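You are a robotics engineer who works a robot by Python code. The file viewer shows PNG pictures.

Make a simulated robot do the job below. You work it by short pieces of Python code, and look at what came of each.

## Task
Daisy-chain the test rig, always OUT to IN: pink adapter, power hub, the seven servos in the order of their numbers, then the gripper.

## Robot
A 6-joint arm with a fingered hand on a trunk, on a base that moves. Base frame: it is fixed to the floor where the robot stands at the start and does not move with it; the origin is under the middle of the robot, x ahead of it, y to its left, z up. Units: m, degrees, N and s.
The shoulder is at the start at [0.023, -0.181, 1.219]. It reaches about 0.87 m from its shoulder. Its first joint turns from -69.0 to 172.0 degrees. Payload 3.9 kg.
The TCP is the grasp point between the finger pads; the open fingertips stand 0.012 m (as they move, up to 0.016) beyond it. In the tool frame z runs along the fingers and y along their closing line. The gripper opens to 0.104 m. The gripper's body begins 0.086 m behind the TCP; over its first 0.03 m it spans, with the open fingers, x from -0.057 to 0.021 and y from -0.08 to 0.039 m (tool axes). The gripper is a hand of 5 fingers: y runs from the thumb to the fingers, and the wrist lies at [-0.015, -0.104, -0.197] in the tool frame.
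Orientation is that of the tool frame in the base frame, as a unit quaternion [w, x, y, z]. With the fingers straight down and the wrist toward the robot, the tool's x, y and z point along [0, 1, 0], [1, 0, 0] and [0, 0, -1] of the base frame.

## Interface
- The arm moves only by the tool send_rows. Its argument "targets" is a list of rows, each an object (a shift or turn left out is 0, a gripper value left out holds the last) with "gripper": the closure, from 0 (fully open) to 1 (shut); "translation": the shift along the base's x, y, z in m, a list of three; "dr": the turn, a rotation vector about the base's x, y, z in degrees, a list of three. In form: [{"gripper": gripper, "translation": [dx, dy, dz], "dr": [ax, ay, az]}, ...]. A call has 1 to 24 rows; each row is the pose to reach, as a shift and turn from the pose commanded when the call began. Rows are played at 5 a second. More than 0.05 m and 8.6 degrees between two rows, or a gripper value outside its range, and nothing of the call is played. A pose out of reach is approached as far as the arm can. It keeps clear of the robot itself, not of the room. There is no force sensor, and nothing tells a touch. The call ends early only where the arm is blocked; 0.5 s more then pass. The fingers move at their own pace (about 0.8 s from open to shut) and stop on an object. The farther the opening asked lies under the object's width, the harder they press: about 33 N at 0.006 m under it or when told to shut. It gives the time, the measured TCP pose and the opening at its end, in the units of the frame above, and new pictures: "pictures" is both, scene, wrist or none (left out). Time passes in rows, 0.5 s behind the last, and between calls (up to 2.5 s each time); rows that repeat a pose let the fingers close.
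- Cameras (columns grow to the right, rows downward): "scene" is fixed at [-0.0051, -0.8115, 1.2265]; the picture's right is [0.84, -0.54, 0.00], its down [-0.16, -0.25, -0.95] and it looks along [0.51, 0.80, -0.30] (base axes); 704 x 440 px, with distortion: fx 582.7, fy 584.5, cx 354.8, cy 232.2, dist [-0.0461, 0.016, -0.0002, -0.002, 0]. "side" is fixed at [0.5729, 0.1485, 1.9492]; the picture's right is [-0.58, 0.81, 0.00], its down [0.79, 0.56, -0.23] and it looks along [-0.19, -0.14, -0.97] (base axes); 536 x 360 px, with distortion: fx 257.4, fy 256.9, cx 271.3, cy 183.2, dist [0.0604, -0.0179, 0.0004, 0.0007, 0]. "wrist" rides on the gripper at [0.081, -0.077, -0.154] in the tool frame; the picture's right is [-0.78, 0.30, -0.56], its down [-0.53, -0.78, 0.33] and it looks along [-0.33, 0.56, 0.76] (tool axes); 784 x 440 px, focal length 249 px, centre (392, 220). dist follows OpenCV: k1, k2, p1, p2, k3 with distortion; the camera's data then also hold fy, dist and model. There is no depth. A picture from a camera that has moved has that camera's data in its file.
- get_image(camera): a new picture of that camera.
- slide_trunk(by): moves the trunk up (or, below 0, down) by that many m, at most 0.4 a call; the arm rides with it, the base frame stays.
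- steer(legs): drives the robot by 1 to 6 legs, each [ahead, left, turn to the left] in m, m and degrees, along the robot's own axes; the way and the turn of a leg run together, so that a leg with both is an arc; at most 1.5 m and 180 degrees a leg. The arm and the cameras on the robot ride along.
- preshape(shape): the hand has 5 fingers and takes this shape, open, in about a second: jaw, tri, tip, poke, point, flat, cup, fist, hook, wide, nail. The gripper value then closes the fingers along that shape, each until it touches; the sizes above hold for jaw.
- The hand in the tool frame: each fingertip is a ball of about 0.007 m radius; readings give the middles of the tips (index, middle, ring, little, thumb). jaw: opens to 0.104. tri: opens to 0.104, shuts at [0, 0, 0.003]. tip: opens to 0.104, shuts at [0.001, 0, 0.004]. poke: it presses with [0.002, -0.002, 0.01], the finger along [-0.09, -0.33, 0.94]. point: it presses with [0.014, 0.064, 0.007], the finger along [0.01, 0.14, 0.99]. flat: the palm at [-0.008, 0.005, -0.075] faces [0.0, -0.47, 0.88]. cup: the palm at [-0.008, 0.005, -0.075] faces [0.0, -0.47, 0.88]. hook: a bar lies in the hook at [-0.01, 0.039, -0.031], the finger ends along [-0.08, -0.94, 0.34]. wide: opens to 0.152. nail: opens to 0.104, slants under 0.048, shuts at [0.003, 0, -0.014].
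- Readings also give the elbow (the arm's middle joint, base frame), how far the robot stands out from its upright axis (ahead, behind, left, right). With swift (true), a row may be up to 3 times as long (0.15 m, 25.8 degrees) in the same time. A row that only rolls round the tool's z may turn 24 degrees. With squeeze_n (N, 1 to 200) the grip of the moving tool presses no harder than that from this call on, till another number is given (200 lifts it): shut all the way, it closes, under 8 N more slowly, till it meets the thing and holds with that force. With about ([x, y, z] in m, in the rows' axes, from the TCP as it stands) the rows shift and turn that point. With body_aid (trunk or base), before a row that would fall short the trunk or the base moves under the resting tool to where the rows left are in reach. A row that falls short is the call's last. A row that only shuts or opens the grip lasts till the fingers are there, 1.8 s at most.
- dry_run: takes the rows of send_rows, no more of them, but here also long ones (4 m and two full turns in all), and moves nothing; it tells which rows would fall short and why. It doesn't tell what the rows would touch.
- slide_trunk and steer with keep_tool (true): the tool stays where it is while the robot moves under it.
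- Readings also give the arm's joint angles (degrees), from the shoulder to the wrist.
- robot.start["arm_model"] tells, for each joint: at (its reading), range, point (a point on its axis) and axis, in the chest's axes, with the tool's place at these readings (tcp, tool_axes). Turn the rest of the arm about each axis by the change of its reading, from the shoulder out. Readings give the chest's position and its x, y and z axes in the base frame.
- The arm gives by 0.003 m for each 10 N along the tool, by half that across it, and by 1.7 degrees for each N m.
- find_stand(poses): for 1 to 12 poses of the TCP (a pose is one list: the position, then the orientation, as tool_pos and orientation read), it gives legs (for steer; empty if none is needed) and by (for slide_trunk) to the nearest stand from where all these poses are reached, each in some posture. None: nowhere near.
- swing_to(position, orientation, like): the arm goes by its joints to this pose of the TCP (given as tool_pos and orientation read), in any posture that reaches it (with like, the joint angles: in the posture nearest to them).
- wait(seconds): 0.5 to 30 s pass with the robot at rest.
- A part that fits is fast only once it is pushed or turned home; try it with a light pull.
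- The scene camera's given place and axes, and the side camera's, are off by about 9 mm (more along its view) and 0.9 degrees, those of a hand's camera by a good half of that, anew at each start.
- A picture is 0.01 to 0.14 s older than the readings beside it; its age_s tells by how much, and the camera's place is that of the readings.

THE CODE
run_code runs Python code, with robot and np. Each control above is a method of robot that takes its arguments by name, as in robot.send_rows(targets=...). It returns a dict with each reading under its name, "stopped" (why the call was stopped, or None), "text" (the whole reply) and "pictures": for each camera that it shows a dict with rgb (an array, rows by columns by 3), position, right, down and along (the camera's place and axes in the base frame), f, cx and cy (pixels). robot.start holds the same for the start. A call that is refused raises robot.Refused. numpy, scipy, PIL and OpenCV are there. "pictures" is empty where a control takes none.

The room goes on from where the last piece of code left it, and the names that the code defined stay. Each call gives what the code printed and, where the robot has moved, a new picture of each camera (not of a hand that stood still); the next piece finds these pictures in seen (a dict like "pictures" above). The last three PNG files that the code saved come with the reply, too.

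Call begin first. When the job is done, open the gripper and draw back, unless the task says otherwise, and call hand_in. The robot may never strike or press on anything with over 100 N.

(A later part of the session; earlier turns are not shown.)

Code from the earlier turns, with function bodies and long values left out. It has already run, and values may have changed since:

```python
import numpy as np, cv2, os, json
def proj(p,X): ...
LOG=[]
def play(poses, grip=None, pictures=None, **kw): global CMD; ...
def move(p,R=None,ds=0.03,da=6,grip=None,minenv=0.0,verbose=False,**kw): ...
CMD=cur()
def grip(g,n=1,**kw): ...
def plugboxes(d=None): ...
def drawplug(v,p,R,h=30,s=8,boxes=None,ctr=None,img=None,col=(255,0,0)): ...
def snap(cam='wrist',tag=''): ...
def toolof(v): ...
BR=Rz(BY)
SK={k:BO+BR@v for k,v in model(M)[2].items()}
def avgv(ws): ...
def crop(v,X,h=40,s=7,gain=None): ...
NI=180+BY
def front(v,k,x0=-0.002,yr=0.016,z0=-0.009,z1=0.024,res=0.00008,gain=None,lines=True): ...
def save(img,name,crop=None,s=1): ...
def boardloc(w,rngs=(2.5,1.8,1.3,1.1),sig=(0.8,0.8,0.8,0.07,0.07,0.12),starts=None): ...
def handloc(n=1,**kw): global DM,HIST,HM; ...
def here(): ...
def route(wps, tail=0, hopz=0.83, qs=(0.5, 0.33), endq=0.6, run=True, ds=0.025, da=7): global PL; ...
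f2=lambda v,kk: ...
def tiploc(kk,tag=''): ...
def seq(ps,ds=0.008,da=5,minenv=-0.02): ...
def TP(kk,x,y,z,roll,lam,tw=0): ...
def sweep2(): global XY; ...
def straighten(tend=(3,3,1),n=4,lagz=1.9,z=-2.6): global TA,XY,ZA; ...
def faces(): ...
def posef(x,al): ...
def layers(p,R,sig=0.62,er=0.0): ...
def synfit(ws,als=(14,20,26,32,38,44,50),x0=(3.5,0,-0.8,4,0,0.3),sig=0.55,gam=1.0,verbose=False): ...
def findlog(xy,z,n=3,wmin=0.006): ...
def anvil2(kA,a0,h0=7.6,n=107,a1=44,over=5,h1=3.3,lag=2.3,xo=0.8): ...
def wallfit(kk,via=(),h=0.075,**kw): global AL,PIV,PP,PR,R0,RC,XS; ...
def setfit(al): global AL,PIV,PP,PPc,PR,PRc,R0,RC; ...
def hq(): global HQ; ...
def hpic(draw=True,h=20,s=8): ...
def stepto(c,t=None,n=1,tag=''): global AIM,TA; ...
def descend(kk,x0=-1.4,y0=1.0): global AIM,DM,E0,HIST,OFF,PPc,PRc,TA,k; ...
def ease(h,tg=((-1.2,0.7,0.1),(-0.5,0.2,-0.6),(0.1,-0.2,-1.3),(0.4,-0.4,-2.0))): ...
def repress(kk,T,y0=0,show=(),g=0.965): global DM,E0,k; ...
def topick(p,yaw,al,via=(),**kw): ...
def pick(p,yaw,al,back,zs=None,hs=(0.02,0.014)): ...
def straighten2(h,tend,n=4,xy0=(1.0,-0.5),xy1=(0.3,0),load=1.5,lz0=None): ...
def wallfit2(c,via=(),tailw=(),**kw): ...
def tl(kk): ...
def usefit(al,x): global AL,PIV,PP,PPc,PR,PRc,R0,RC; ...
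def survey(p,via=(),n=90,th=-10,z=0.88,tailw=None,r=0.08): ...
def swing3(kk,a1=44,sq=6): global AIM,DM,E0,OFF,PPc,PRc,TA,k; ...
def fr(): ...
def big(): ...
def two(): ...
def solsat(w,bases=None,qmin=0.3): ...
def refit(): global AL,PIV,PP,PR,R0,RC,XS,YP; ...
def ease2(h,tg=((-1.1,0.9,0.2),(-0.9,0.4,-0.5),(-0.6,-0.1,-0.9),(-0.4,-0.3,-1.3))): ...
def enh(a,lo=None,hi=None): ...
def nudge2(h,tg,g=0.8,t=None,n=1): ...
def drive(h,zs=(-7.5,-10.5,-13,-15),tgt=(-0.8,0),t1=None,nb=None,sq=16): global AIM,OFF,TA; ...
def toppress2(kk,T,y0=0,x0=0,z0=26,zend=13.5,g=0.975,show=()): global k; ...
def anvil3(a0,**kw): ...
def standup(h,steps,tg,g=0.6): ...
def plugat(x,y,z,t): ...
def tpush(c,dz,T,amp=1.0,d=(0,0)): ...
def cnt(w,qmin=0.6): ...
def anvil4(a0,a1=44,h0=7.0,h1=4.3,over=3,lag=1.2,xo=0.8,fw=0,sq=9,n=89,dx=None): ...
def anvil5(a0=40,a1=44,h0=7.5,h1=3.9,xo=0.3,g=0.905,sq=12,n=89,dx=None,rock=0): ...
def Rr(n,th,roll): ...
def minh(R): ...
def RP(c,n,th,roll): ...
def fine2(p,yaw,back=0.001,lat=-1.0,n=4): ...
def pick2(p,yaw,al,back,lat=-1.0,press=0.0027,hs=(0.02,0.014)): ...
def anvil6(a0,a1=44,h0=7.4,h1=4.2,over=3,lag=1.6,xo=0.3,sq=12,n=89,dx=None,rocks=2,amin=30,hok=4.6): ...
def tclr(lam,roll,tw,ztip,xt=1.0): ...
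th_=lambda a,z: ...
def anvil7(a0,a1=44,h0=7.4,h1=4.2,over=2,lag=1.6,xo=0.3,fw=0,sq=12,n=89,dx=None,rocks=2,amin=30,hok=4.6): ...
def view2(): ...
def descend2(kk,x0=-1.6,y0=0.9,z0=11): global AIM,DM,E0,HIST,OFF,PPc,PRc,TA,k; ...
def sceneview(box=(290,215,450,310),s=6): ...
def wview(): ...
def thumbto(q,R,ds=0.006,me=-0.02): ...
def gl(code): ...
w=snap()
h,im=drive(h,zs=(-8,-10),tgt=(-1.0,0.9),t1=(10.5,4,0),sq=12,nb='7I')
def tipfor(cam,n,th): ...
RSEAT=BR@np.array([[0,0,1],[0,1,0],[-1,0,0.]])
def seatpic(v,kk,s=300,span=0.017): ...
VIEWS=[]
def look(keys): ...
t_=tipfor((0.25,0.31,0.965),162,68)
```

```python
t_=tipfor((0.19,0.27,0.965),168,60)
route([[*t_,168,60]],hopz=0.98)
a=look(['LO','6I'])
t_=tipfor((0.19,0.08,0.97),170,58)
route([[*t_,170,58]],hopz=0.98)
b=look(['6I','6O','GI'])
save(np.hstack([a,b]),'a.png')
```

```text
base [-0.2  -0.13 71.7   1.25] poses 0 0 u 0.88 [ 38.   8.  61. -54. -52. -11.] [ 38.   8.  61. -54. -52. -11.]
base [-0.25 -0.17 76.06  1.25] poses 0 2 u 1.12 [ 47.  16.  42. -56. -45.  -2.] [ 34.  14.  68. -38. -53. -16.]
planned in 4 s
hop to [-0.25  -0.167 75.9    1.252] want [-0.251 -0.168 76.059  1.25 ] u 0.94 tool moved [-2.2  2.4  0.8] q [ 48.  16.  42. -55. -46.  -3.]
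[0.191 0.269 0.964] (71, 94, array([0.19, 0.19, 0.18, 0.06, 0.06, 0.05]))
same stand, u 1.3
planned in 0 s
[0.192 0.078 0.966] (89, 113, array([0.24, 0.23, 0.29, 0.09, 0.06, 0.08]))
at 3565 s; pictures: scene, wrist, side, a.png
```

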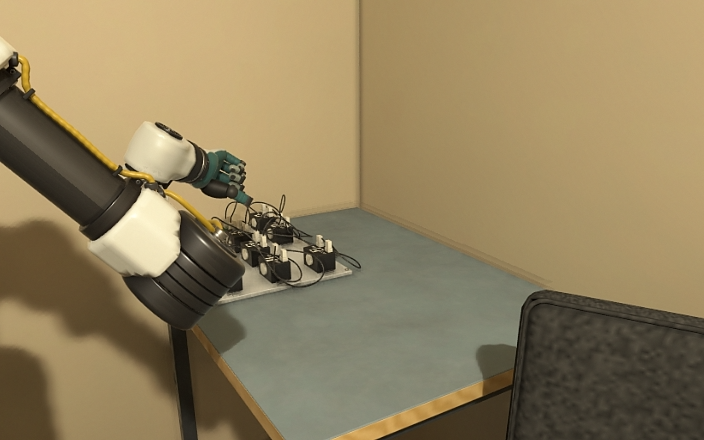

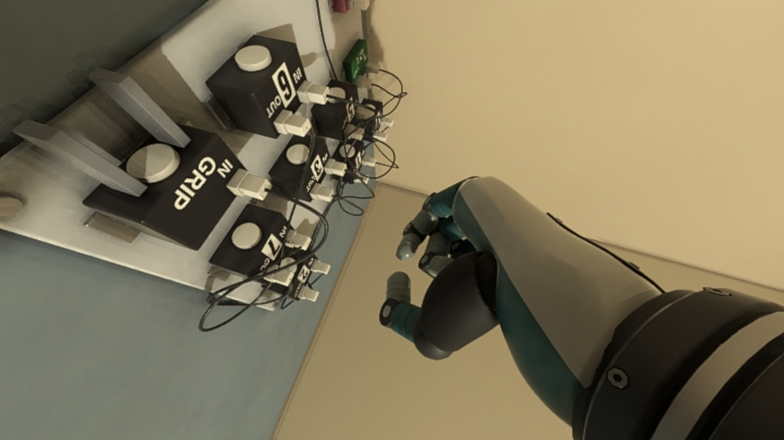

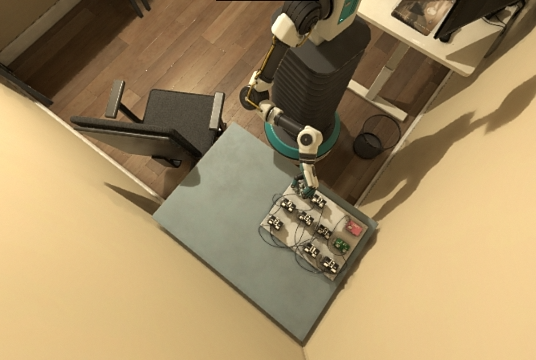

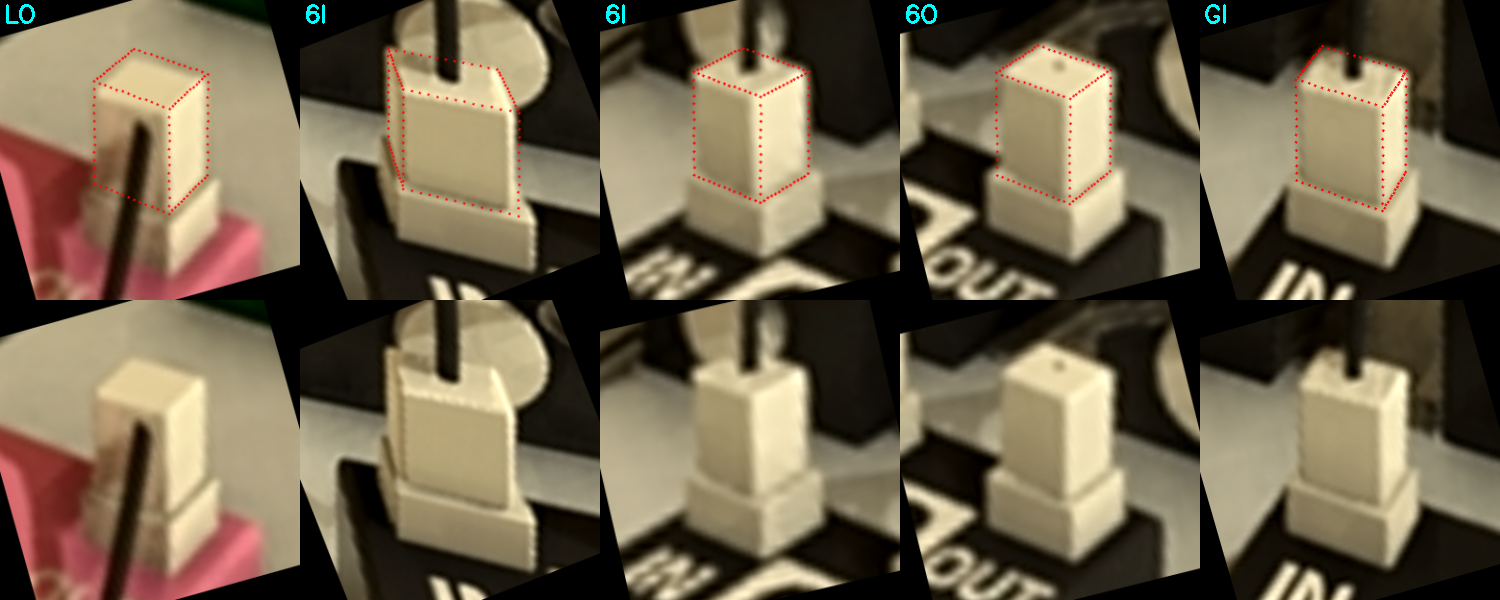

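```python
k='GI';T=(2,42,0);grip(0.82,2)
route([[0.29,0.135,0.95,NI,48],[0.295,0.137,0.885,NI,42],[0.327,0.1365,0.858,NI,42]],tail=1,hopz=0.88)
E0=np.zeros(3);seq([TP(k,-22,0,26,*T)],ds=0.01)
tp_,tR_,v2=handloc(2);E0=(tp_-CMD[0])@BR*1000;DM=np.r_[(tp_-toolof(LOG[-1])[0])*1000,0,0,0]
seq([TP(k,-10,0.8,20,*T),TP(k,0,0.8,16,*T)],ds=0.005);hq();E0=E0+0.7*HQ['lag']
r_,v2=tiploc(k);save(enh(f2(v2,k)),'a.png')
```

```text
same stand, u 1.16
planned in 0 s
loc e [ 2.  -1.8 -1.7] d [1.2 0.8 0.2 0.  0.  0.2] (37, 45, array([0.46, 0.28, 0.29, 0.09, 0.09, 0.1 ]))
 lag [-0.1  0.2  0.4] hand [-1.25  0.    2.35] (39, 47) [0.38 0.24 0.23] 0.0185
  tips [[0.4, 18.3, 17.4], [0.6, -15.4, 16.8]]
at 3571 s; pictures: scene, wrist, side, a.png
```

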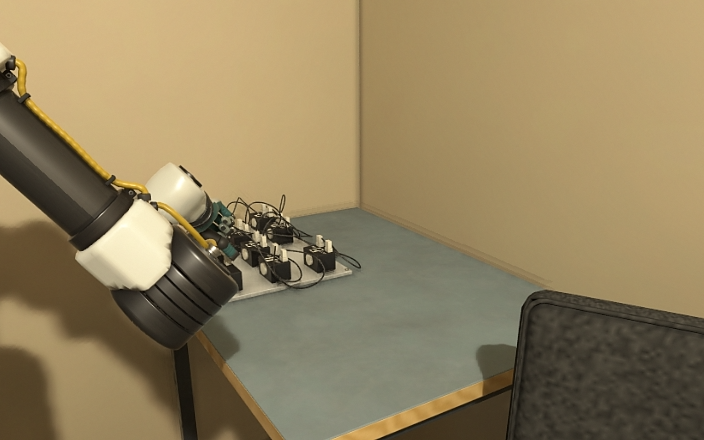

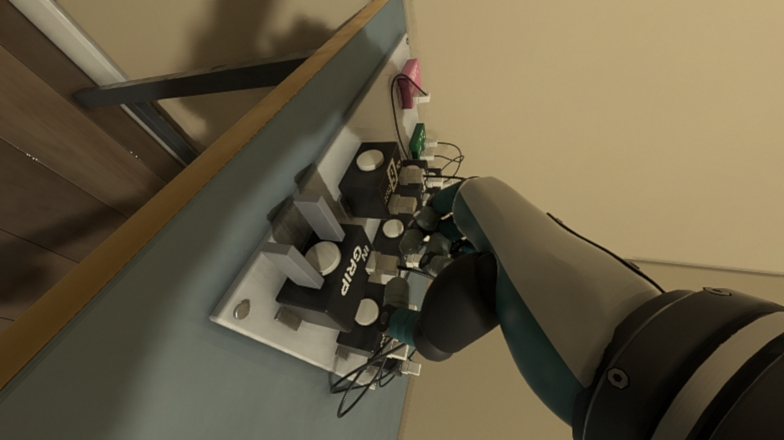

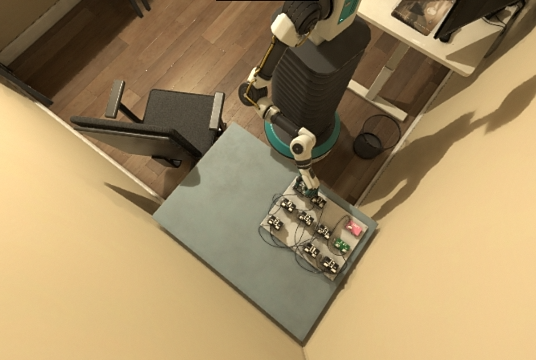

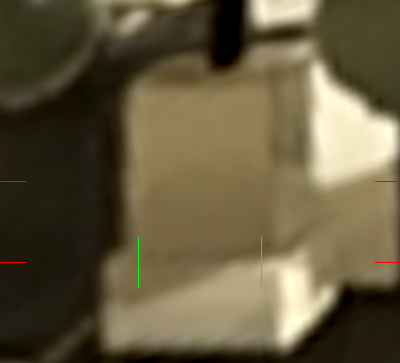

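```python
seq([TP(k,-0.3,0.9,8,*T)],ds=0.003);grip(0.87,2,squeeze_n=5);grip(1.0,4,squeeze_n=10)
r_,v2=tiploc(k);ims_=[enh(f2(v2,k))[:,40:380]]
for z in (9.2,10.4):
    play([TP(k,-0.3,0.9,z,*T)]*2);r_,v2=tiploc(k);ims_.append(enh(f2(v2,k))[:,40:380])
save(np.hstack(ims_),'a.png')
```

```text
lag [ 0.2 -0.2  0.5] hand [-1.18 -0.77 -6.44] (27, 33) [0.48 0.32 0.25] 0.007
  tips [[0.6, 10.4, 6.9], [0.3, -12.9, 8.9]]
 lag [-0.  -0.2 -0.6] hand [-1.4  -0.74 -6.39] (24, 30) [0.5  0.37 0.25] 0.0067
  tips [[0.4, 10.5, 7.0], [-1.0, -11.7, 8.9]]
 lag [ 0.4 -0.2 -1.6] hand [-0.94 -0.72 -6.12] (27, 34) [0.43 0.35 0.23] 0.0066
  tips [[0.9, 10.5, 7.2], [-0.1, -11.3, 8.3]]
at 3576 s; pictures: scene, wrist, side, a.png
```

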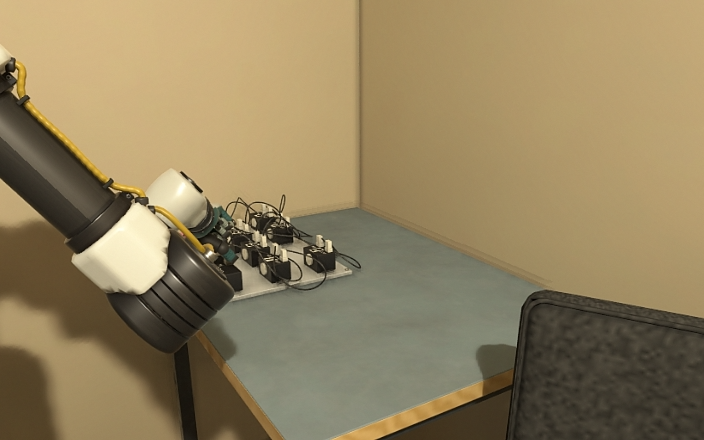

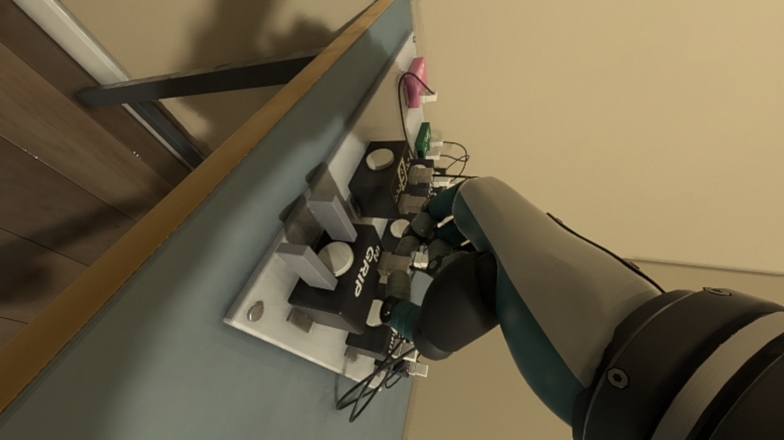

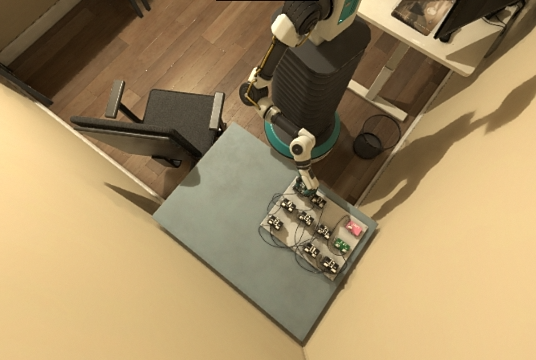

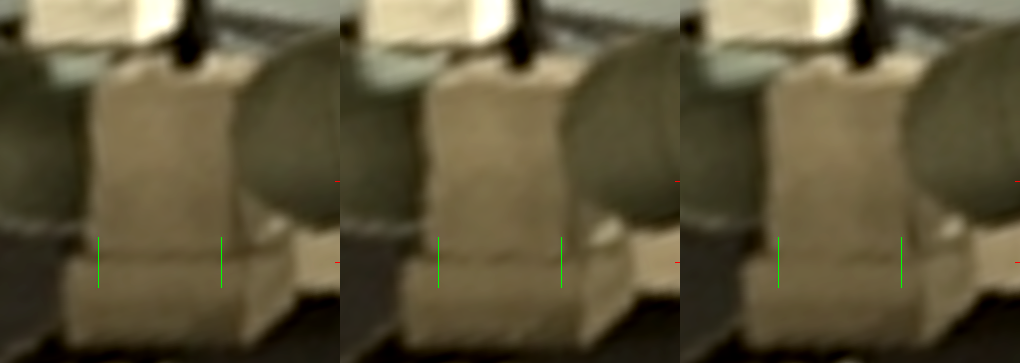

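```python
play([TP(k,-0.3,0.9,z,*T) for z in (9,8,7.6)])
grip(0.87,2,squeeze_n=8);grip(0.82,2)
seq([TP(k,-0.5,0.9,16,*T)],ds=0.003);seq([TP(k,-10,0.9,21,*T),TP(k,-24,0.9,28,*T)],ds=0.005)
a=look(['GI','6O','7O','7I'])
move(CMD[0]+[-0.04,0,0.03],ds=0.012);move(CMD[0]+[-0.02,0,0.07],ds=0.02)
save(a,'a.png')
```

```text
[0.149 0.064 0.925] (41, 50, array([0.43, 0.26, 0.27, 0.09, 0.09, 0.08]))
at 3585 s; pictures: scene, wrist, side, a.png
```

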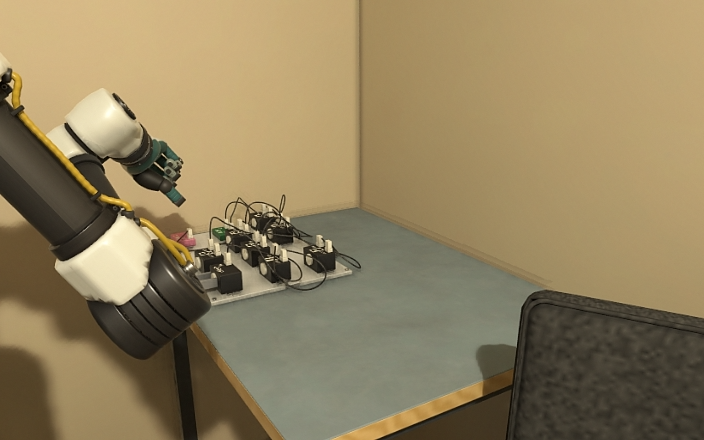

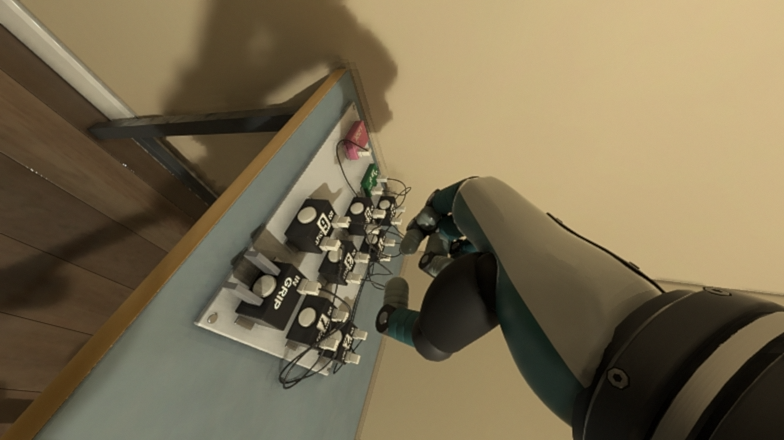

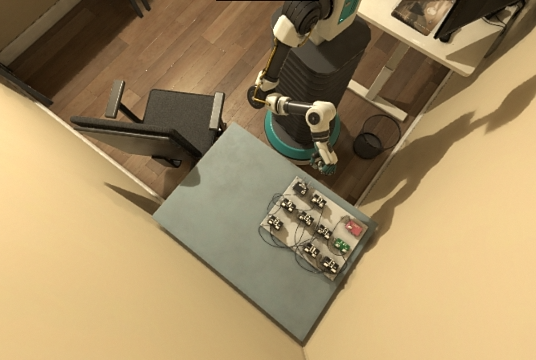

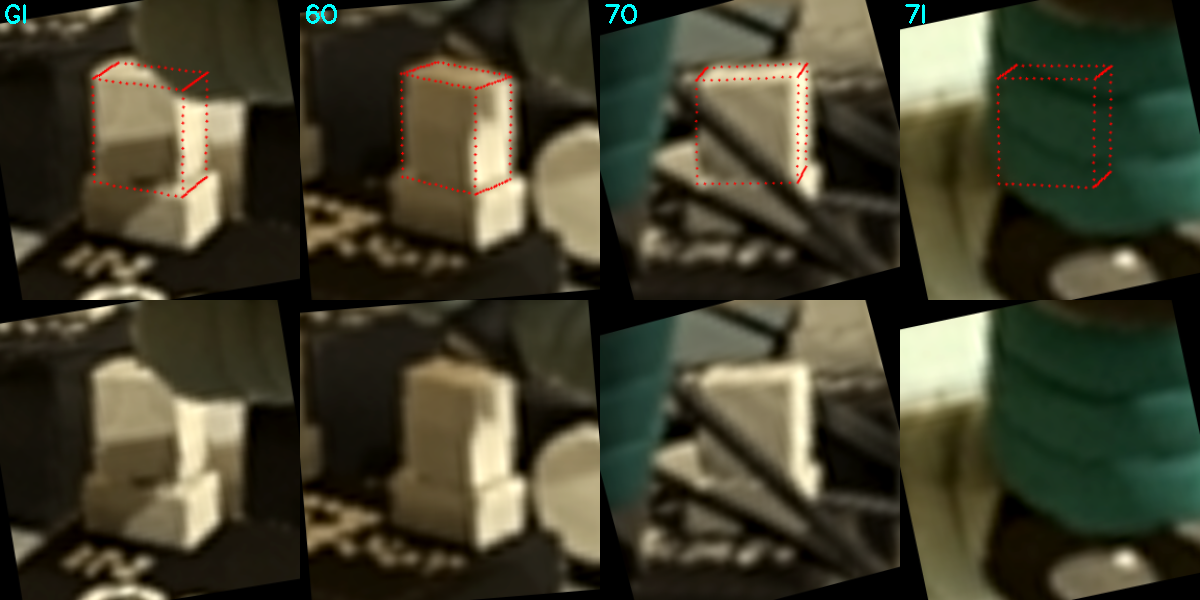

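```python
vb=VIEWS[-2]
move(CMD[0]+[0,0,0.02],ds=0.02)
t_=tipfor((0.19,0.08,0.97),170,58)
route([[*t_,170,58]],hopz=0.98)
look(['GI']);va=VIEWS[-1]
ff=lambda v_,q_:enh(front(v_,q_,x0=-0.0038,yr=0.012,z0=-0.008,z1=0.021,res=0.00006))
save(np.hstack([ff(vb,'GI'),ff(va,'GI'),ff(vb,'6O'),ff(va,'6O')]),'a.png');save(np.hstack([seatpic(vb,'GI'),seatpic(va,'GI'),seatpic(va,'7O'),seatpic(va,'7I')]),'b.png')
```

```text
same stand, u 0.89
planned in 0 s
[0.191 0.081 0.967] (87, 111, array([0.28, 0.26, 0.3 , 0.09, 0.09, 0.08]))
at 3588 s; pictures: scene, wrist, side, a.png, b.png
```

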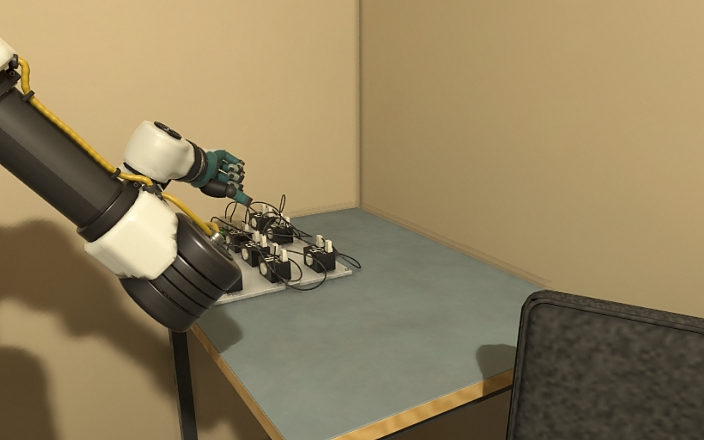

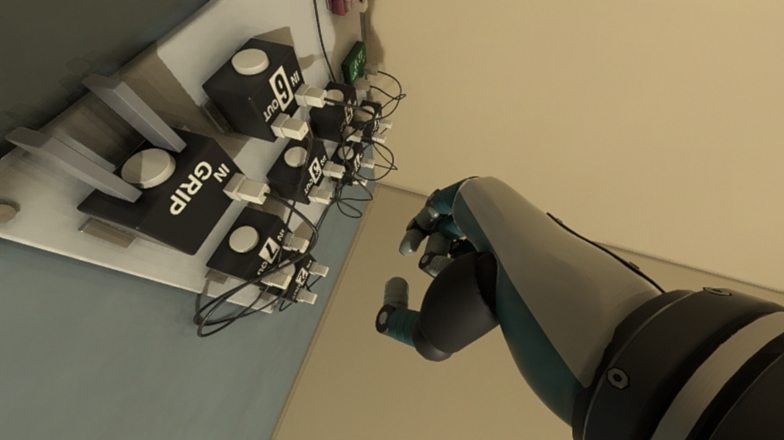

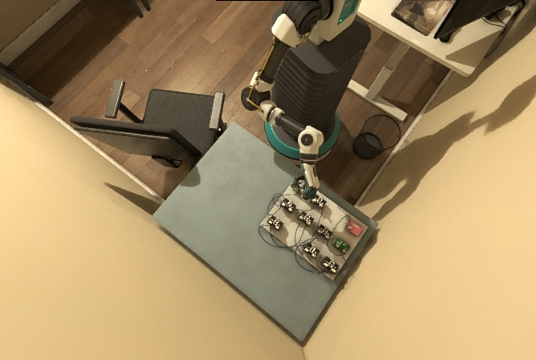

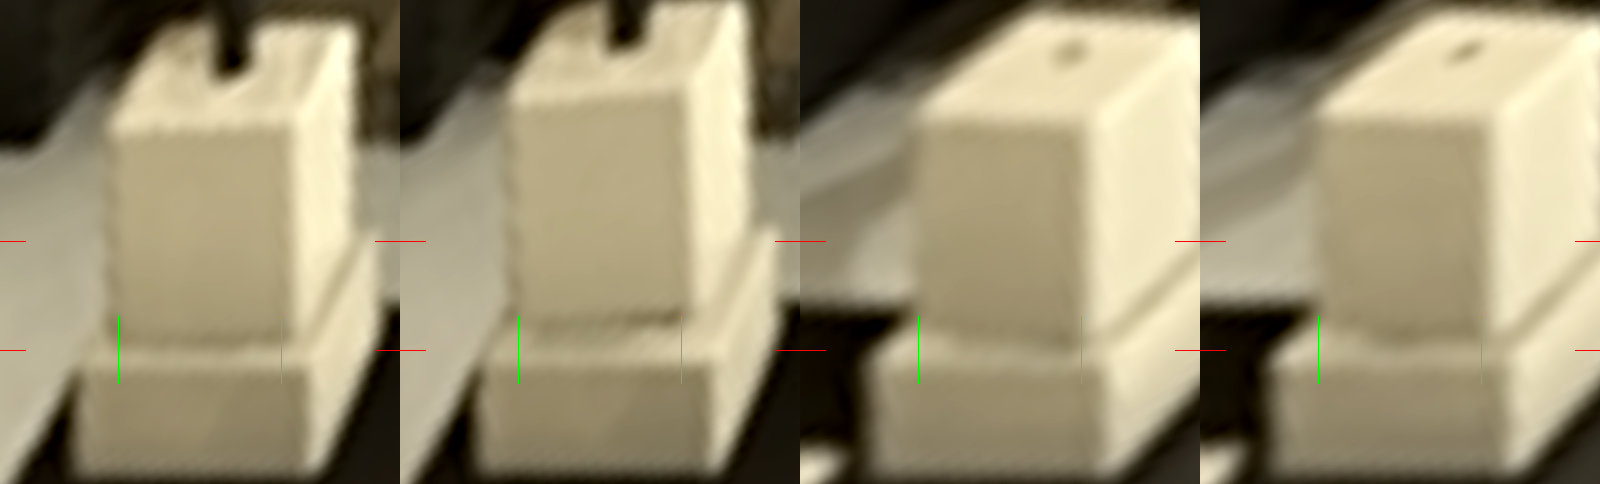

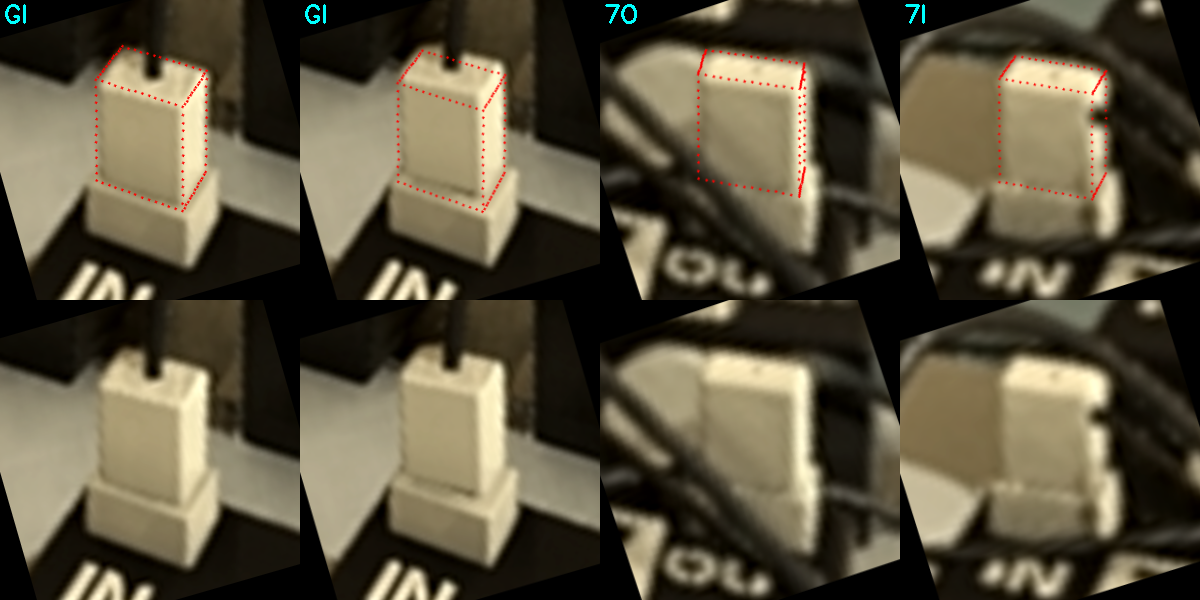

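```python
k='GI';T=(3,38,0);grip(0.88,2)
route([[0.29,0.135,0.95,NI,48],[0.295,0.137,0.89,NI,40],[0.327,0.1365,0.865,NI,38]],tail=1,hopz=0.88)
E0=np.zeros(3);seq([TP(k,-22,0,32,*T)],ds=0.01)
tp_,tR_,v2=handloc(2);E0=(tp_-CMD[0])@BR*1000;DM=np.r_[(tp_-toolof(LOG[-1])[0])*1000,0,0,0]
seq([TP(k,-10,0,29,*T),TP(k,-0.3,0,27,*T)],ds=0.005);hq();E0=E0+0.7*HQ['lag']
grip(0.975,3,squeeze_n=20)
r_,v2=tiploc(k);save(enh(f2(v2,k)),'a.png')
```

```text
same stand, u 1.15
planned in 0 s
loc e [ 1.8 -0.9 -0.8] d [ 1.7 -0.6 -0.   0.   0.   0. ] (33, 40, array([0.53, 0.26, 0.28, 0.09, 0.08, 0.09]))
 lag [-0.2  0.2  0.2] hand [-2.64 -1.2  12.95] (32, 40) [0.52 0.25 0.26] 0.0
  tips [[-0.5, 4.8, 27.0], [-0.9, -8.6, 28.0]]
at 3596 s; pictures: scene, wrist, side, a.png
```

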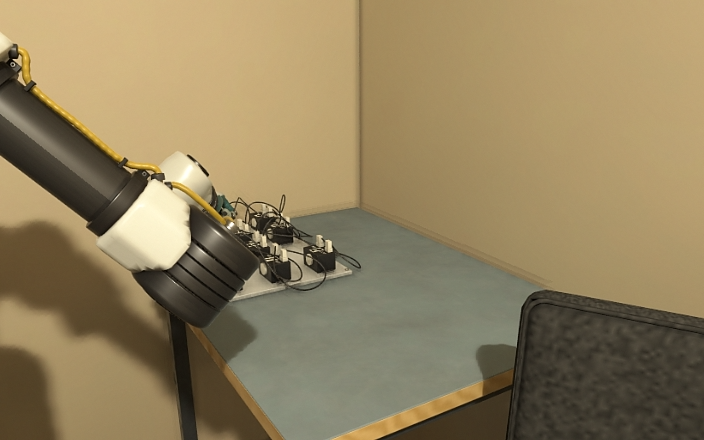

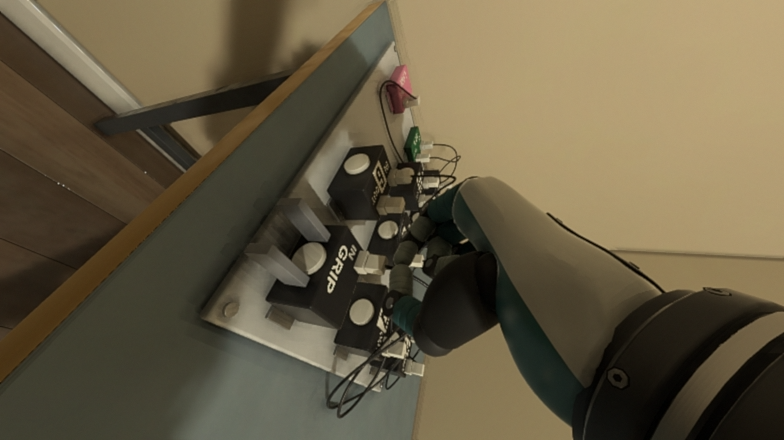

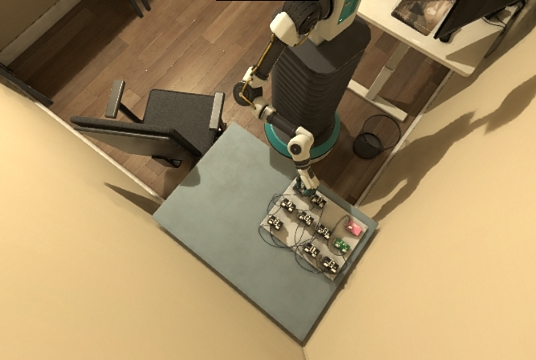

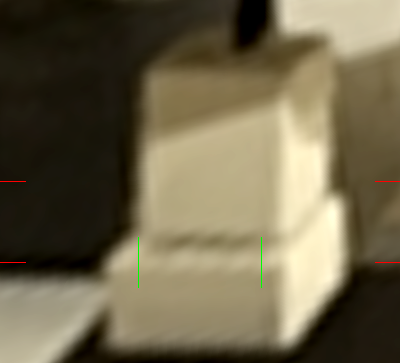

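```python
c=np.array([-0.3,0.0,27.0]);ims_=[]
for dz,dy in ((-5,0.4),(-2.5,0),(-2,0)):
    c,a=tpush(c,dz,T,0.6,d=(0,dy));ims_.append(enh(a)[:,40:380])
save(np.hstack(ims_),'a.png')
```

```text
lag [-1.2  0.1  0.9] hand [-3.67 -0.73  8.06] (34, 42) [0.39 0.22 0.24] 0.0
  tips [[-1.5, 7.0, 22.7], [0.4, -7.7, 23.2]]
 lag [-0.8  0.5  2.8] hand [-3.24 -0.3   7.43] (33, 41) [0.46 0.24 0.26] 0.0001
  tips [[-1.1, 7.4, 22.0], [-0.5, -7.1, 23.5]]
 lag [-1.4  1.1  4.3] hand [-3.83  0.32  6.94] (37, 46) [0.43 0.23 0.24] 0.0001
  tips [[-1.2, 6.6, 21.0], [-1.1, -6.5, 23.0]]
at 3602 s; pictures: scene, wrist, side, a.png
```

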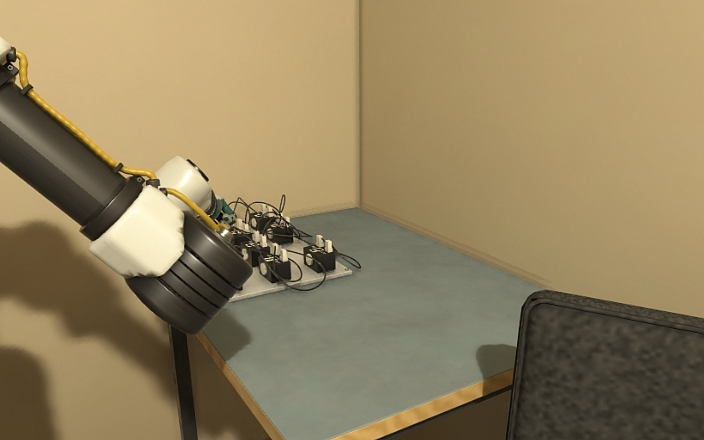

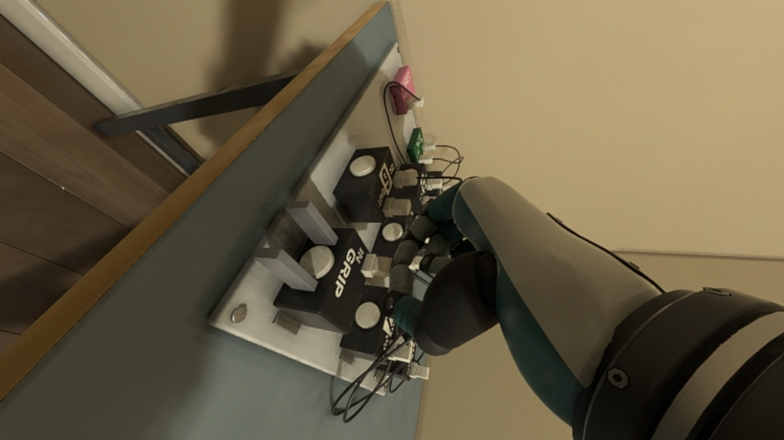

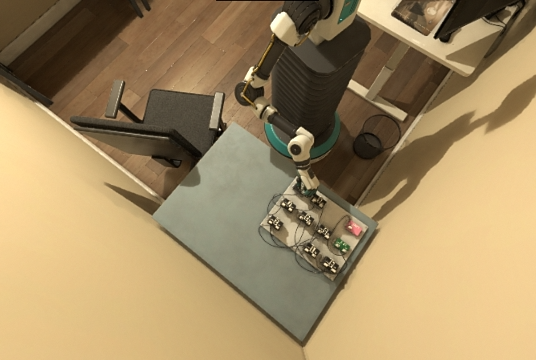

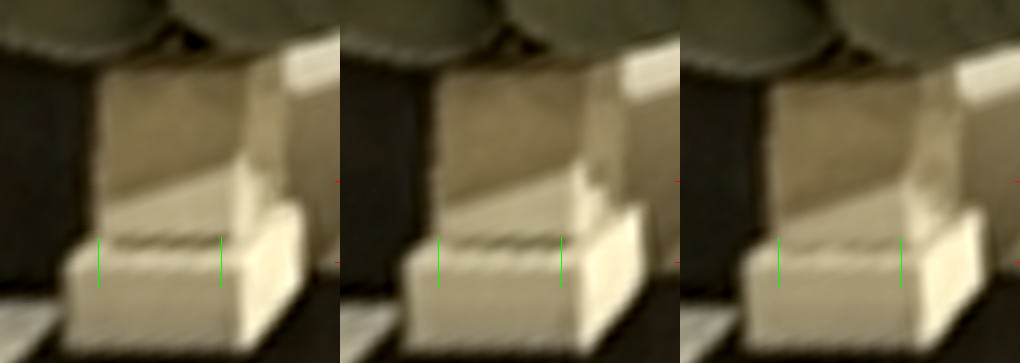

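```python
ims_=[]
for dz,dx in ((-1.6,0.3),(-1.4,0.3)):
    c,a=tpush(c,dz,T,0.6,d=(dx,-0.1));ims_.append(enh(a)[:,40:380])
save(np.hstack(ims_),'a.png')
```

```text
lag [-1.7  1.1  5.4] hand [-3.82  0.27  6.5 ] (37, 47) [0.39 0.26 0.25] 0.0007
  tips [[-2.1, 6.6, 21.9], [-1.1, -6.6, 22.5]]
 lag [-2.4  1.3  6.6] hand [-4.21  0.33  6.23] (38, 46) [0.42 0.21 0.23] 0.0014
  tips [[-2.5, 6.6, 21.6], [-1.5, -6.6, 22.2]]
at 3607 s; pictures: scene, wrist, side, a.png
```

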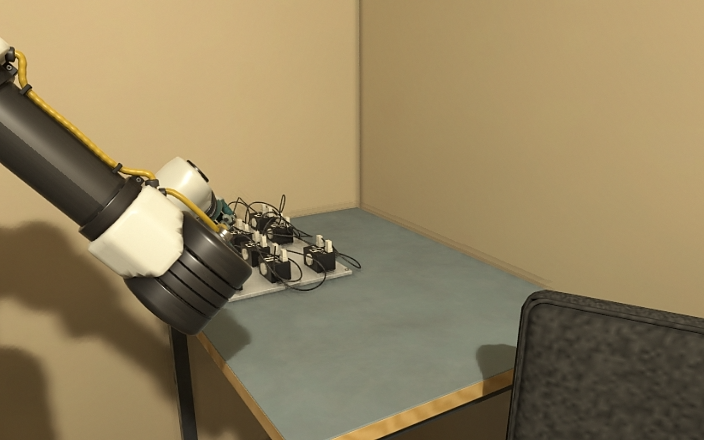

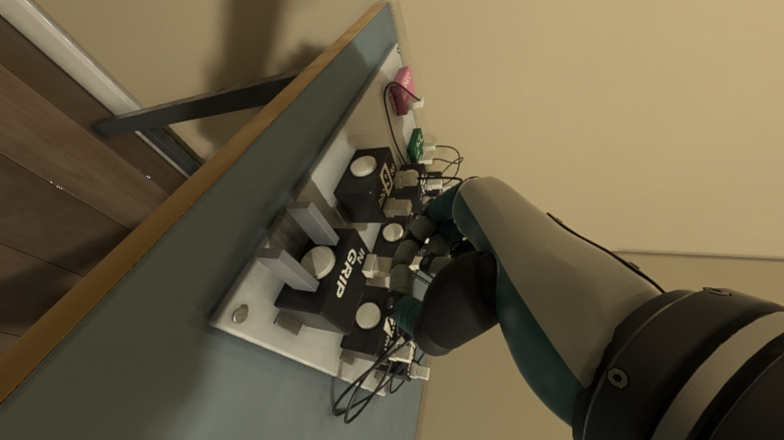

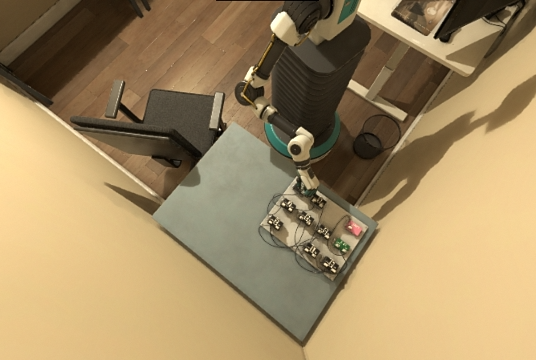

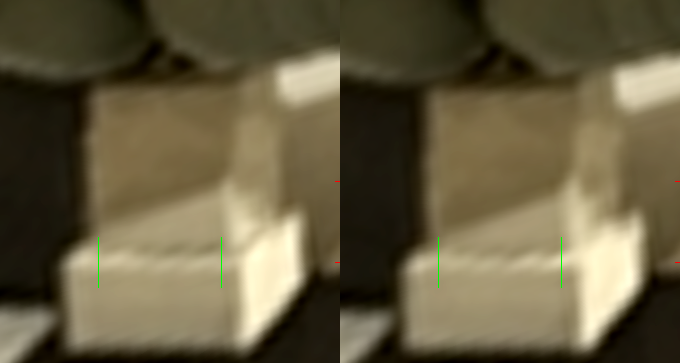

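```python
c,a=tpush(c,-1.0,T,0.5,d=(0.6,0))
play([TP(k,c[0]-0.8*s,c[1],c[2]+(21.8-c[2])*s,*T) for s in (0.33,0.66,1,1)]);grip(0.93,3,squeeze_n=8)
play([TP(k,-0.3,0,z,*T) for z in (23.5,25.5)]);grip(0.88,2)
play([TP(k,-s,0,z,*T) for s,z in ((3,26),(8,27),(15,28),(24,30))])
hq();b=f2(HQ['v'],k)
move(CMD[0]+[-0.04,0,0.02],ds=0.012);move(CMD[0]+[-0.02,0,0.09],ds=0.02)
t_=tipfor((0.19,0.08,0.97),170,58)
route([[*t_,170,58]],hopz=0.98)
look(['GI']);va=VIEWS[-1]
save(np.hstack([enh(a),enh(b)]),'c.png');save(np.hstack([ff(vb,'GI'),ff(va,'GI'),ff(vb,'6O'),ff(va,'6O')]),'a.png')
```

```text
lag [-3.   1.6  7.2] hand [-4.17  0.58  5.86] (33, 41) [0.41 0.23 0.25] 0.0014
  tips [[-2.4, 6.8, 21.3], [-1.4, -6.3, 21.9]]
same stand, u 0.78
planned in 0 s
[0.192 0.08  0.967] (90, 115, array([0.25, 0.22, 0.3 , 0.09, 0.07, 0.06]))
at 3619 s; pictures: scene, wrist, side, c.png, a.png
```

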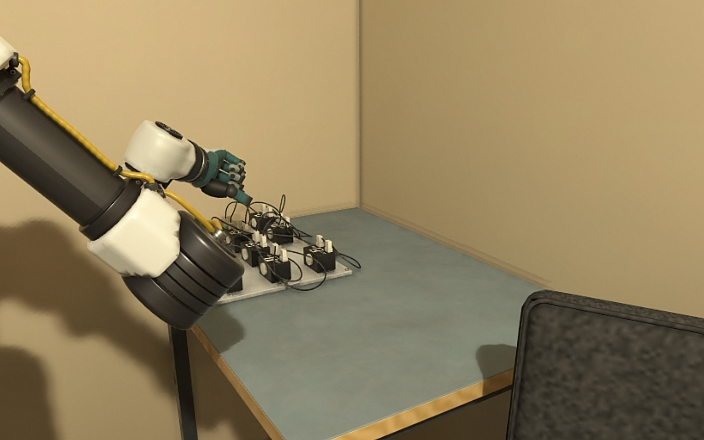

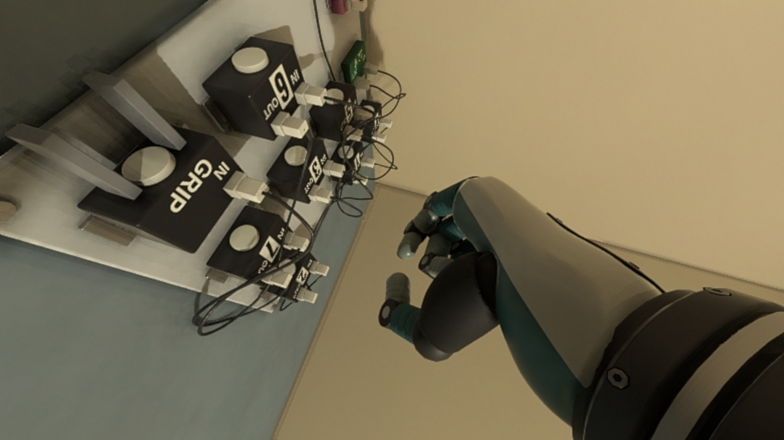

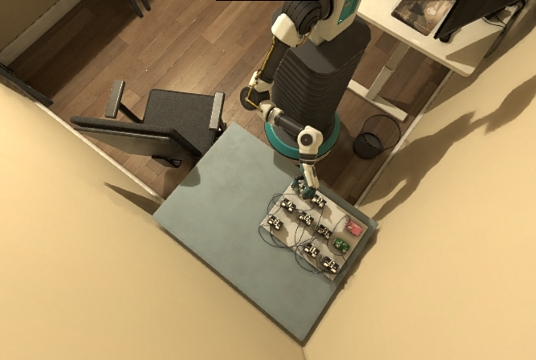

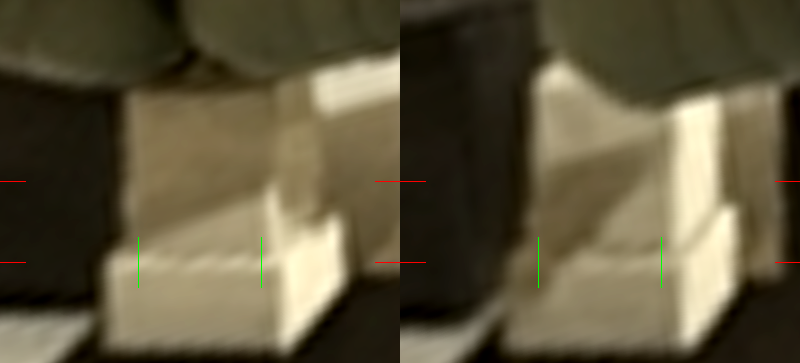

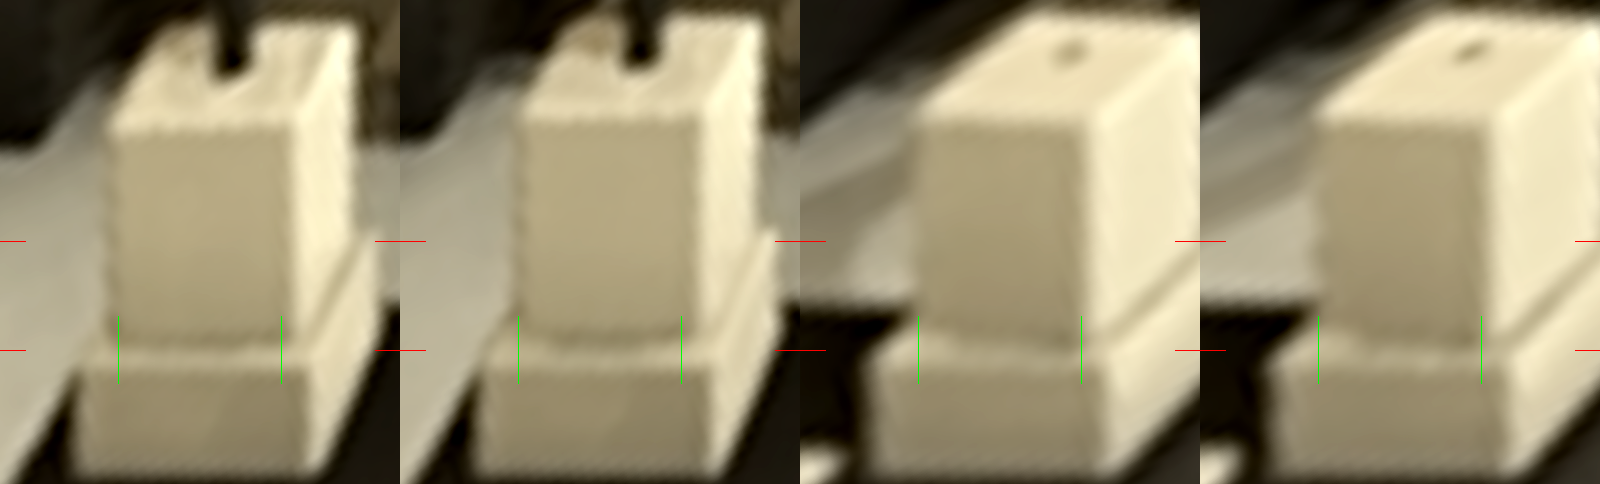

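```python
route([[0.36,0.10,1.03,160,35],[0.42,0.10,1.03,110,0],[0.43,0.13,1.01,89,-15]],hopz=1.0)
w=avgv([snap() for i in range(4)]);im=np.clip(w['rgb'],0,255).astype(np.uint8)
save(enh(cv2.resize(im[40:440,0:480],None,fx=3,fy=3,interpolation=cv2.INTER_CUBIC)),'a.png')
```

```text
no plan
cover [501 520 606 629 663 728 796 832 864 903 921 924 944 932]
no plan
planned in 13 s
Traceback (most recent call last):
  File "code663", line 1, in <module>
    route([[0.36,0.10,1.03,160,35],[0.42,0.10,1.03,110,0],[0.43,0.13,1.01,89,-15]],hopz=1.0)
    ~~~~~^^^^^^^^^^^^^^^^^^^^^^^^^^^^^^^^^^^^^^^^^^^^^^^^^^^^^^^^^^^^^^^^^^^^^^^^^^^^^^^^^^^
RuntimeError: no plan
at 3619 s; pictures: none, as the robot has not moved
```

```python
print(here());move(CMD[0]+[0,-0.02,0.045],ds=0.02)
route([[0.38,0.08,1.02,160,35],[0.42,0.08,1.02,110,0],[0.43,0.12,1.0,89,-15]],hopz=0.96)
w=avgv([snap() for i in range(4)]);im=np.clip(w['rgb'],0,255).astype(np.uint8)
save(enh(cv2.resize(im[40:440,0:480],None,fx=3,fy=3,interpolation=cv2.INTER_CUBIC)),'a.png')
```

```text
[np.float64(0.360658987028991), np.float64(0.12708063858972954), np.float64(0.9620650383603991), np.float64(170.0), np.float64(58.00000000000002)]
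base [-0.25 -0.17 75.9   1.25] poses 0 0 u 0.59 [-12.  58. 118.  -7. -70.   9.] [-12.  58. 118.  -7. -70.   9.]
base [-0.21 -0.21 75.61  1.25] poses 0 13 u 0.7 [  6.  29. 115. -19. -75. -18.] [ 19.  44.  99.  11. -94.  80.]
planned in 8 s
hop to [-0.21  -0.212 75.3    1.25 ] want [-0.21  -0.213 75.609  1.251] u 0.82 tool moved [ 2.4 -3.3  0.2] q [  8.  28. 115. -20. -76. -20.]
at 3629 s; pictures: scene, wrist, side, a.png
```

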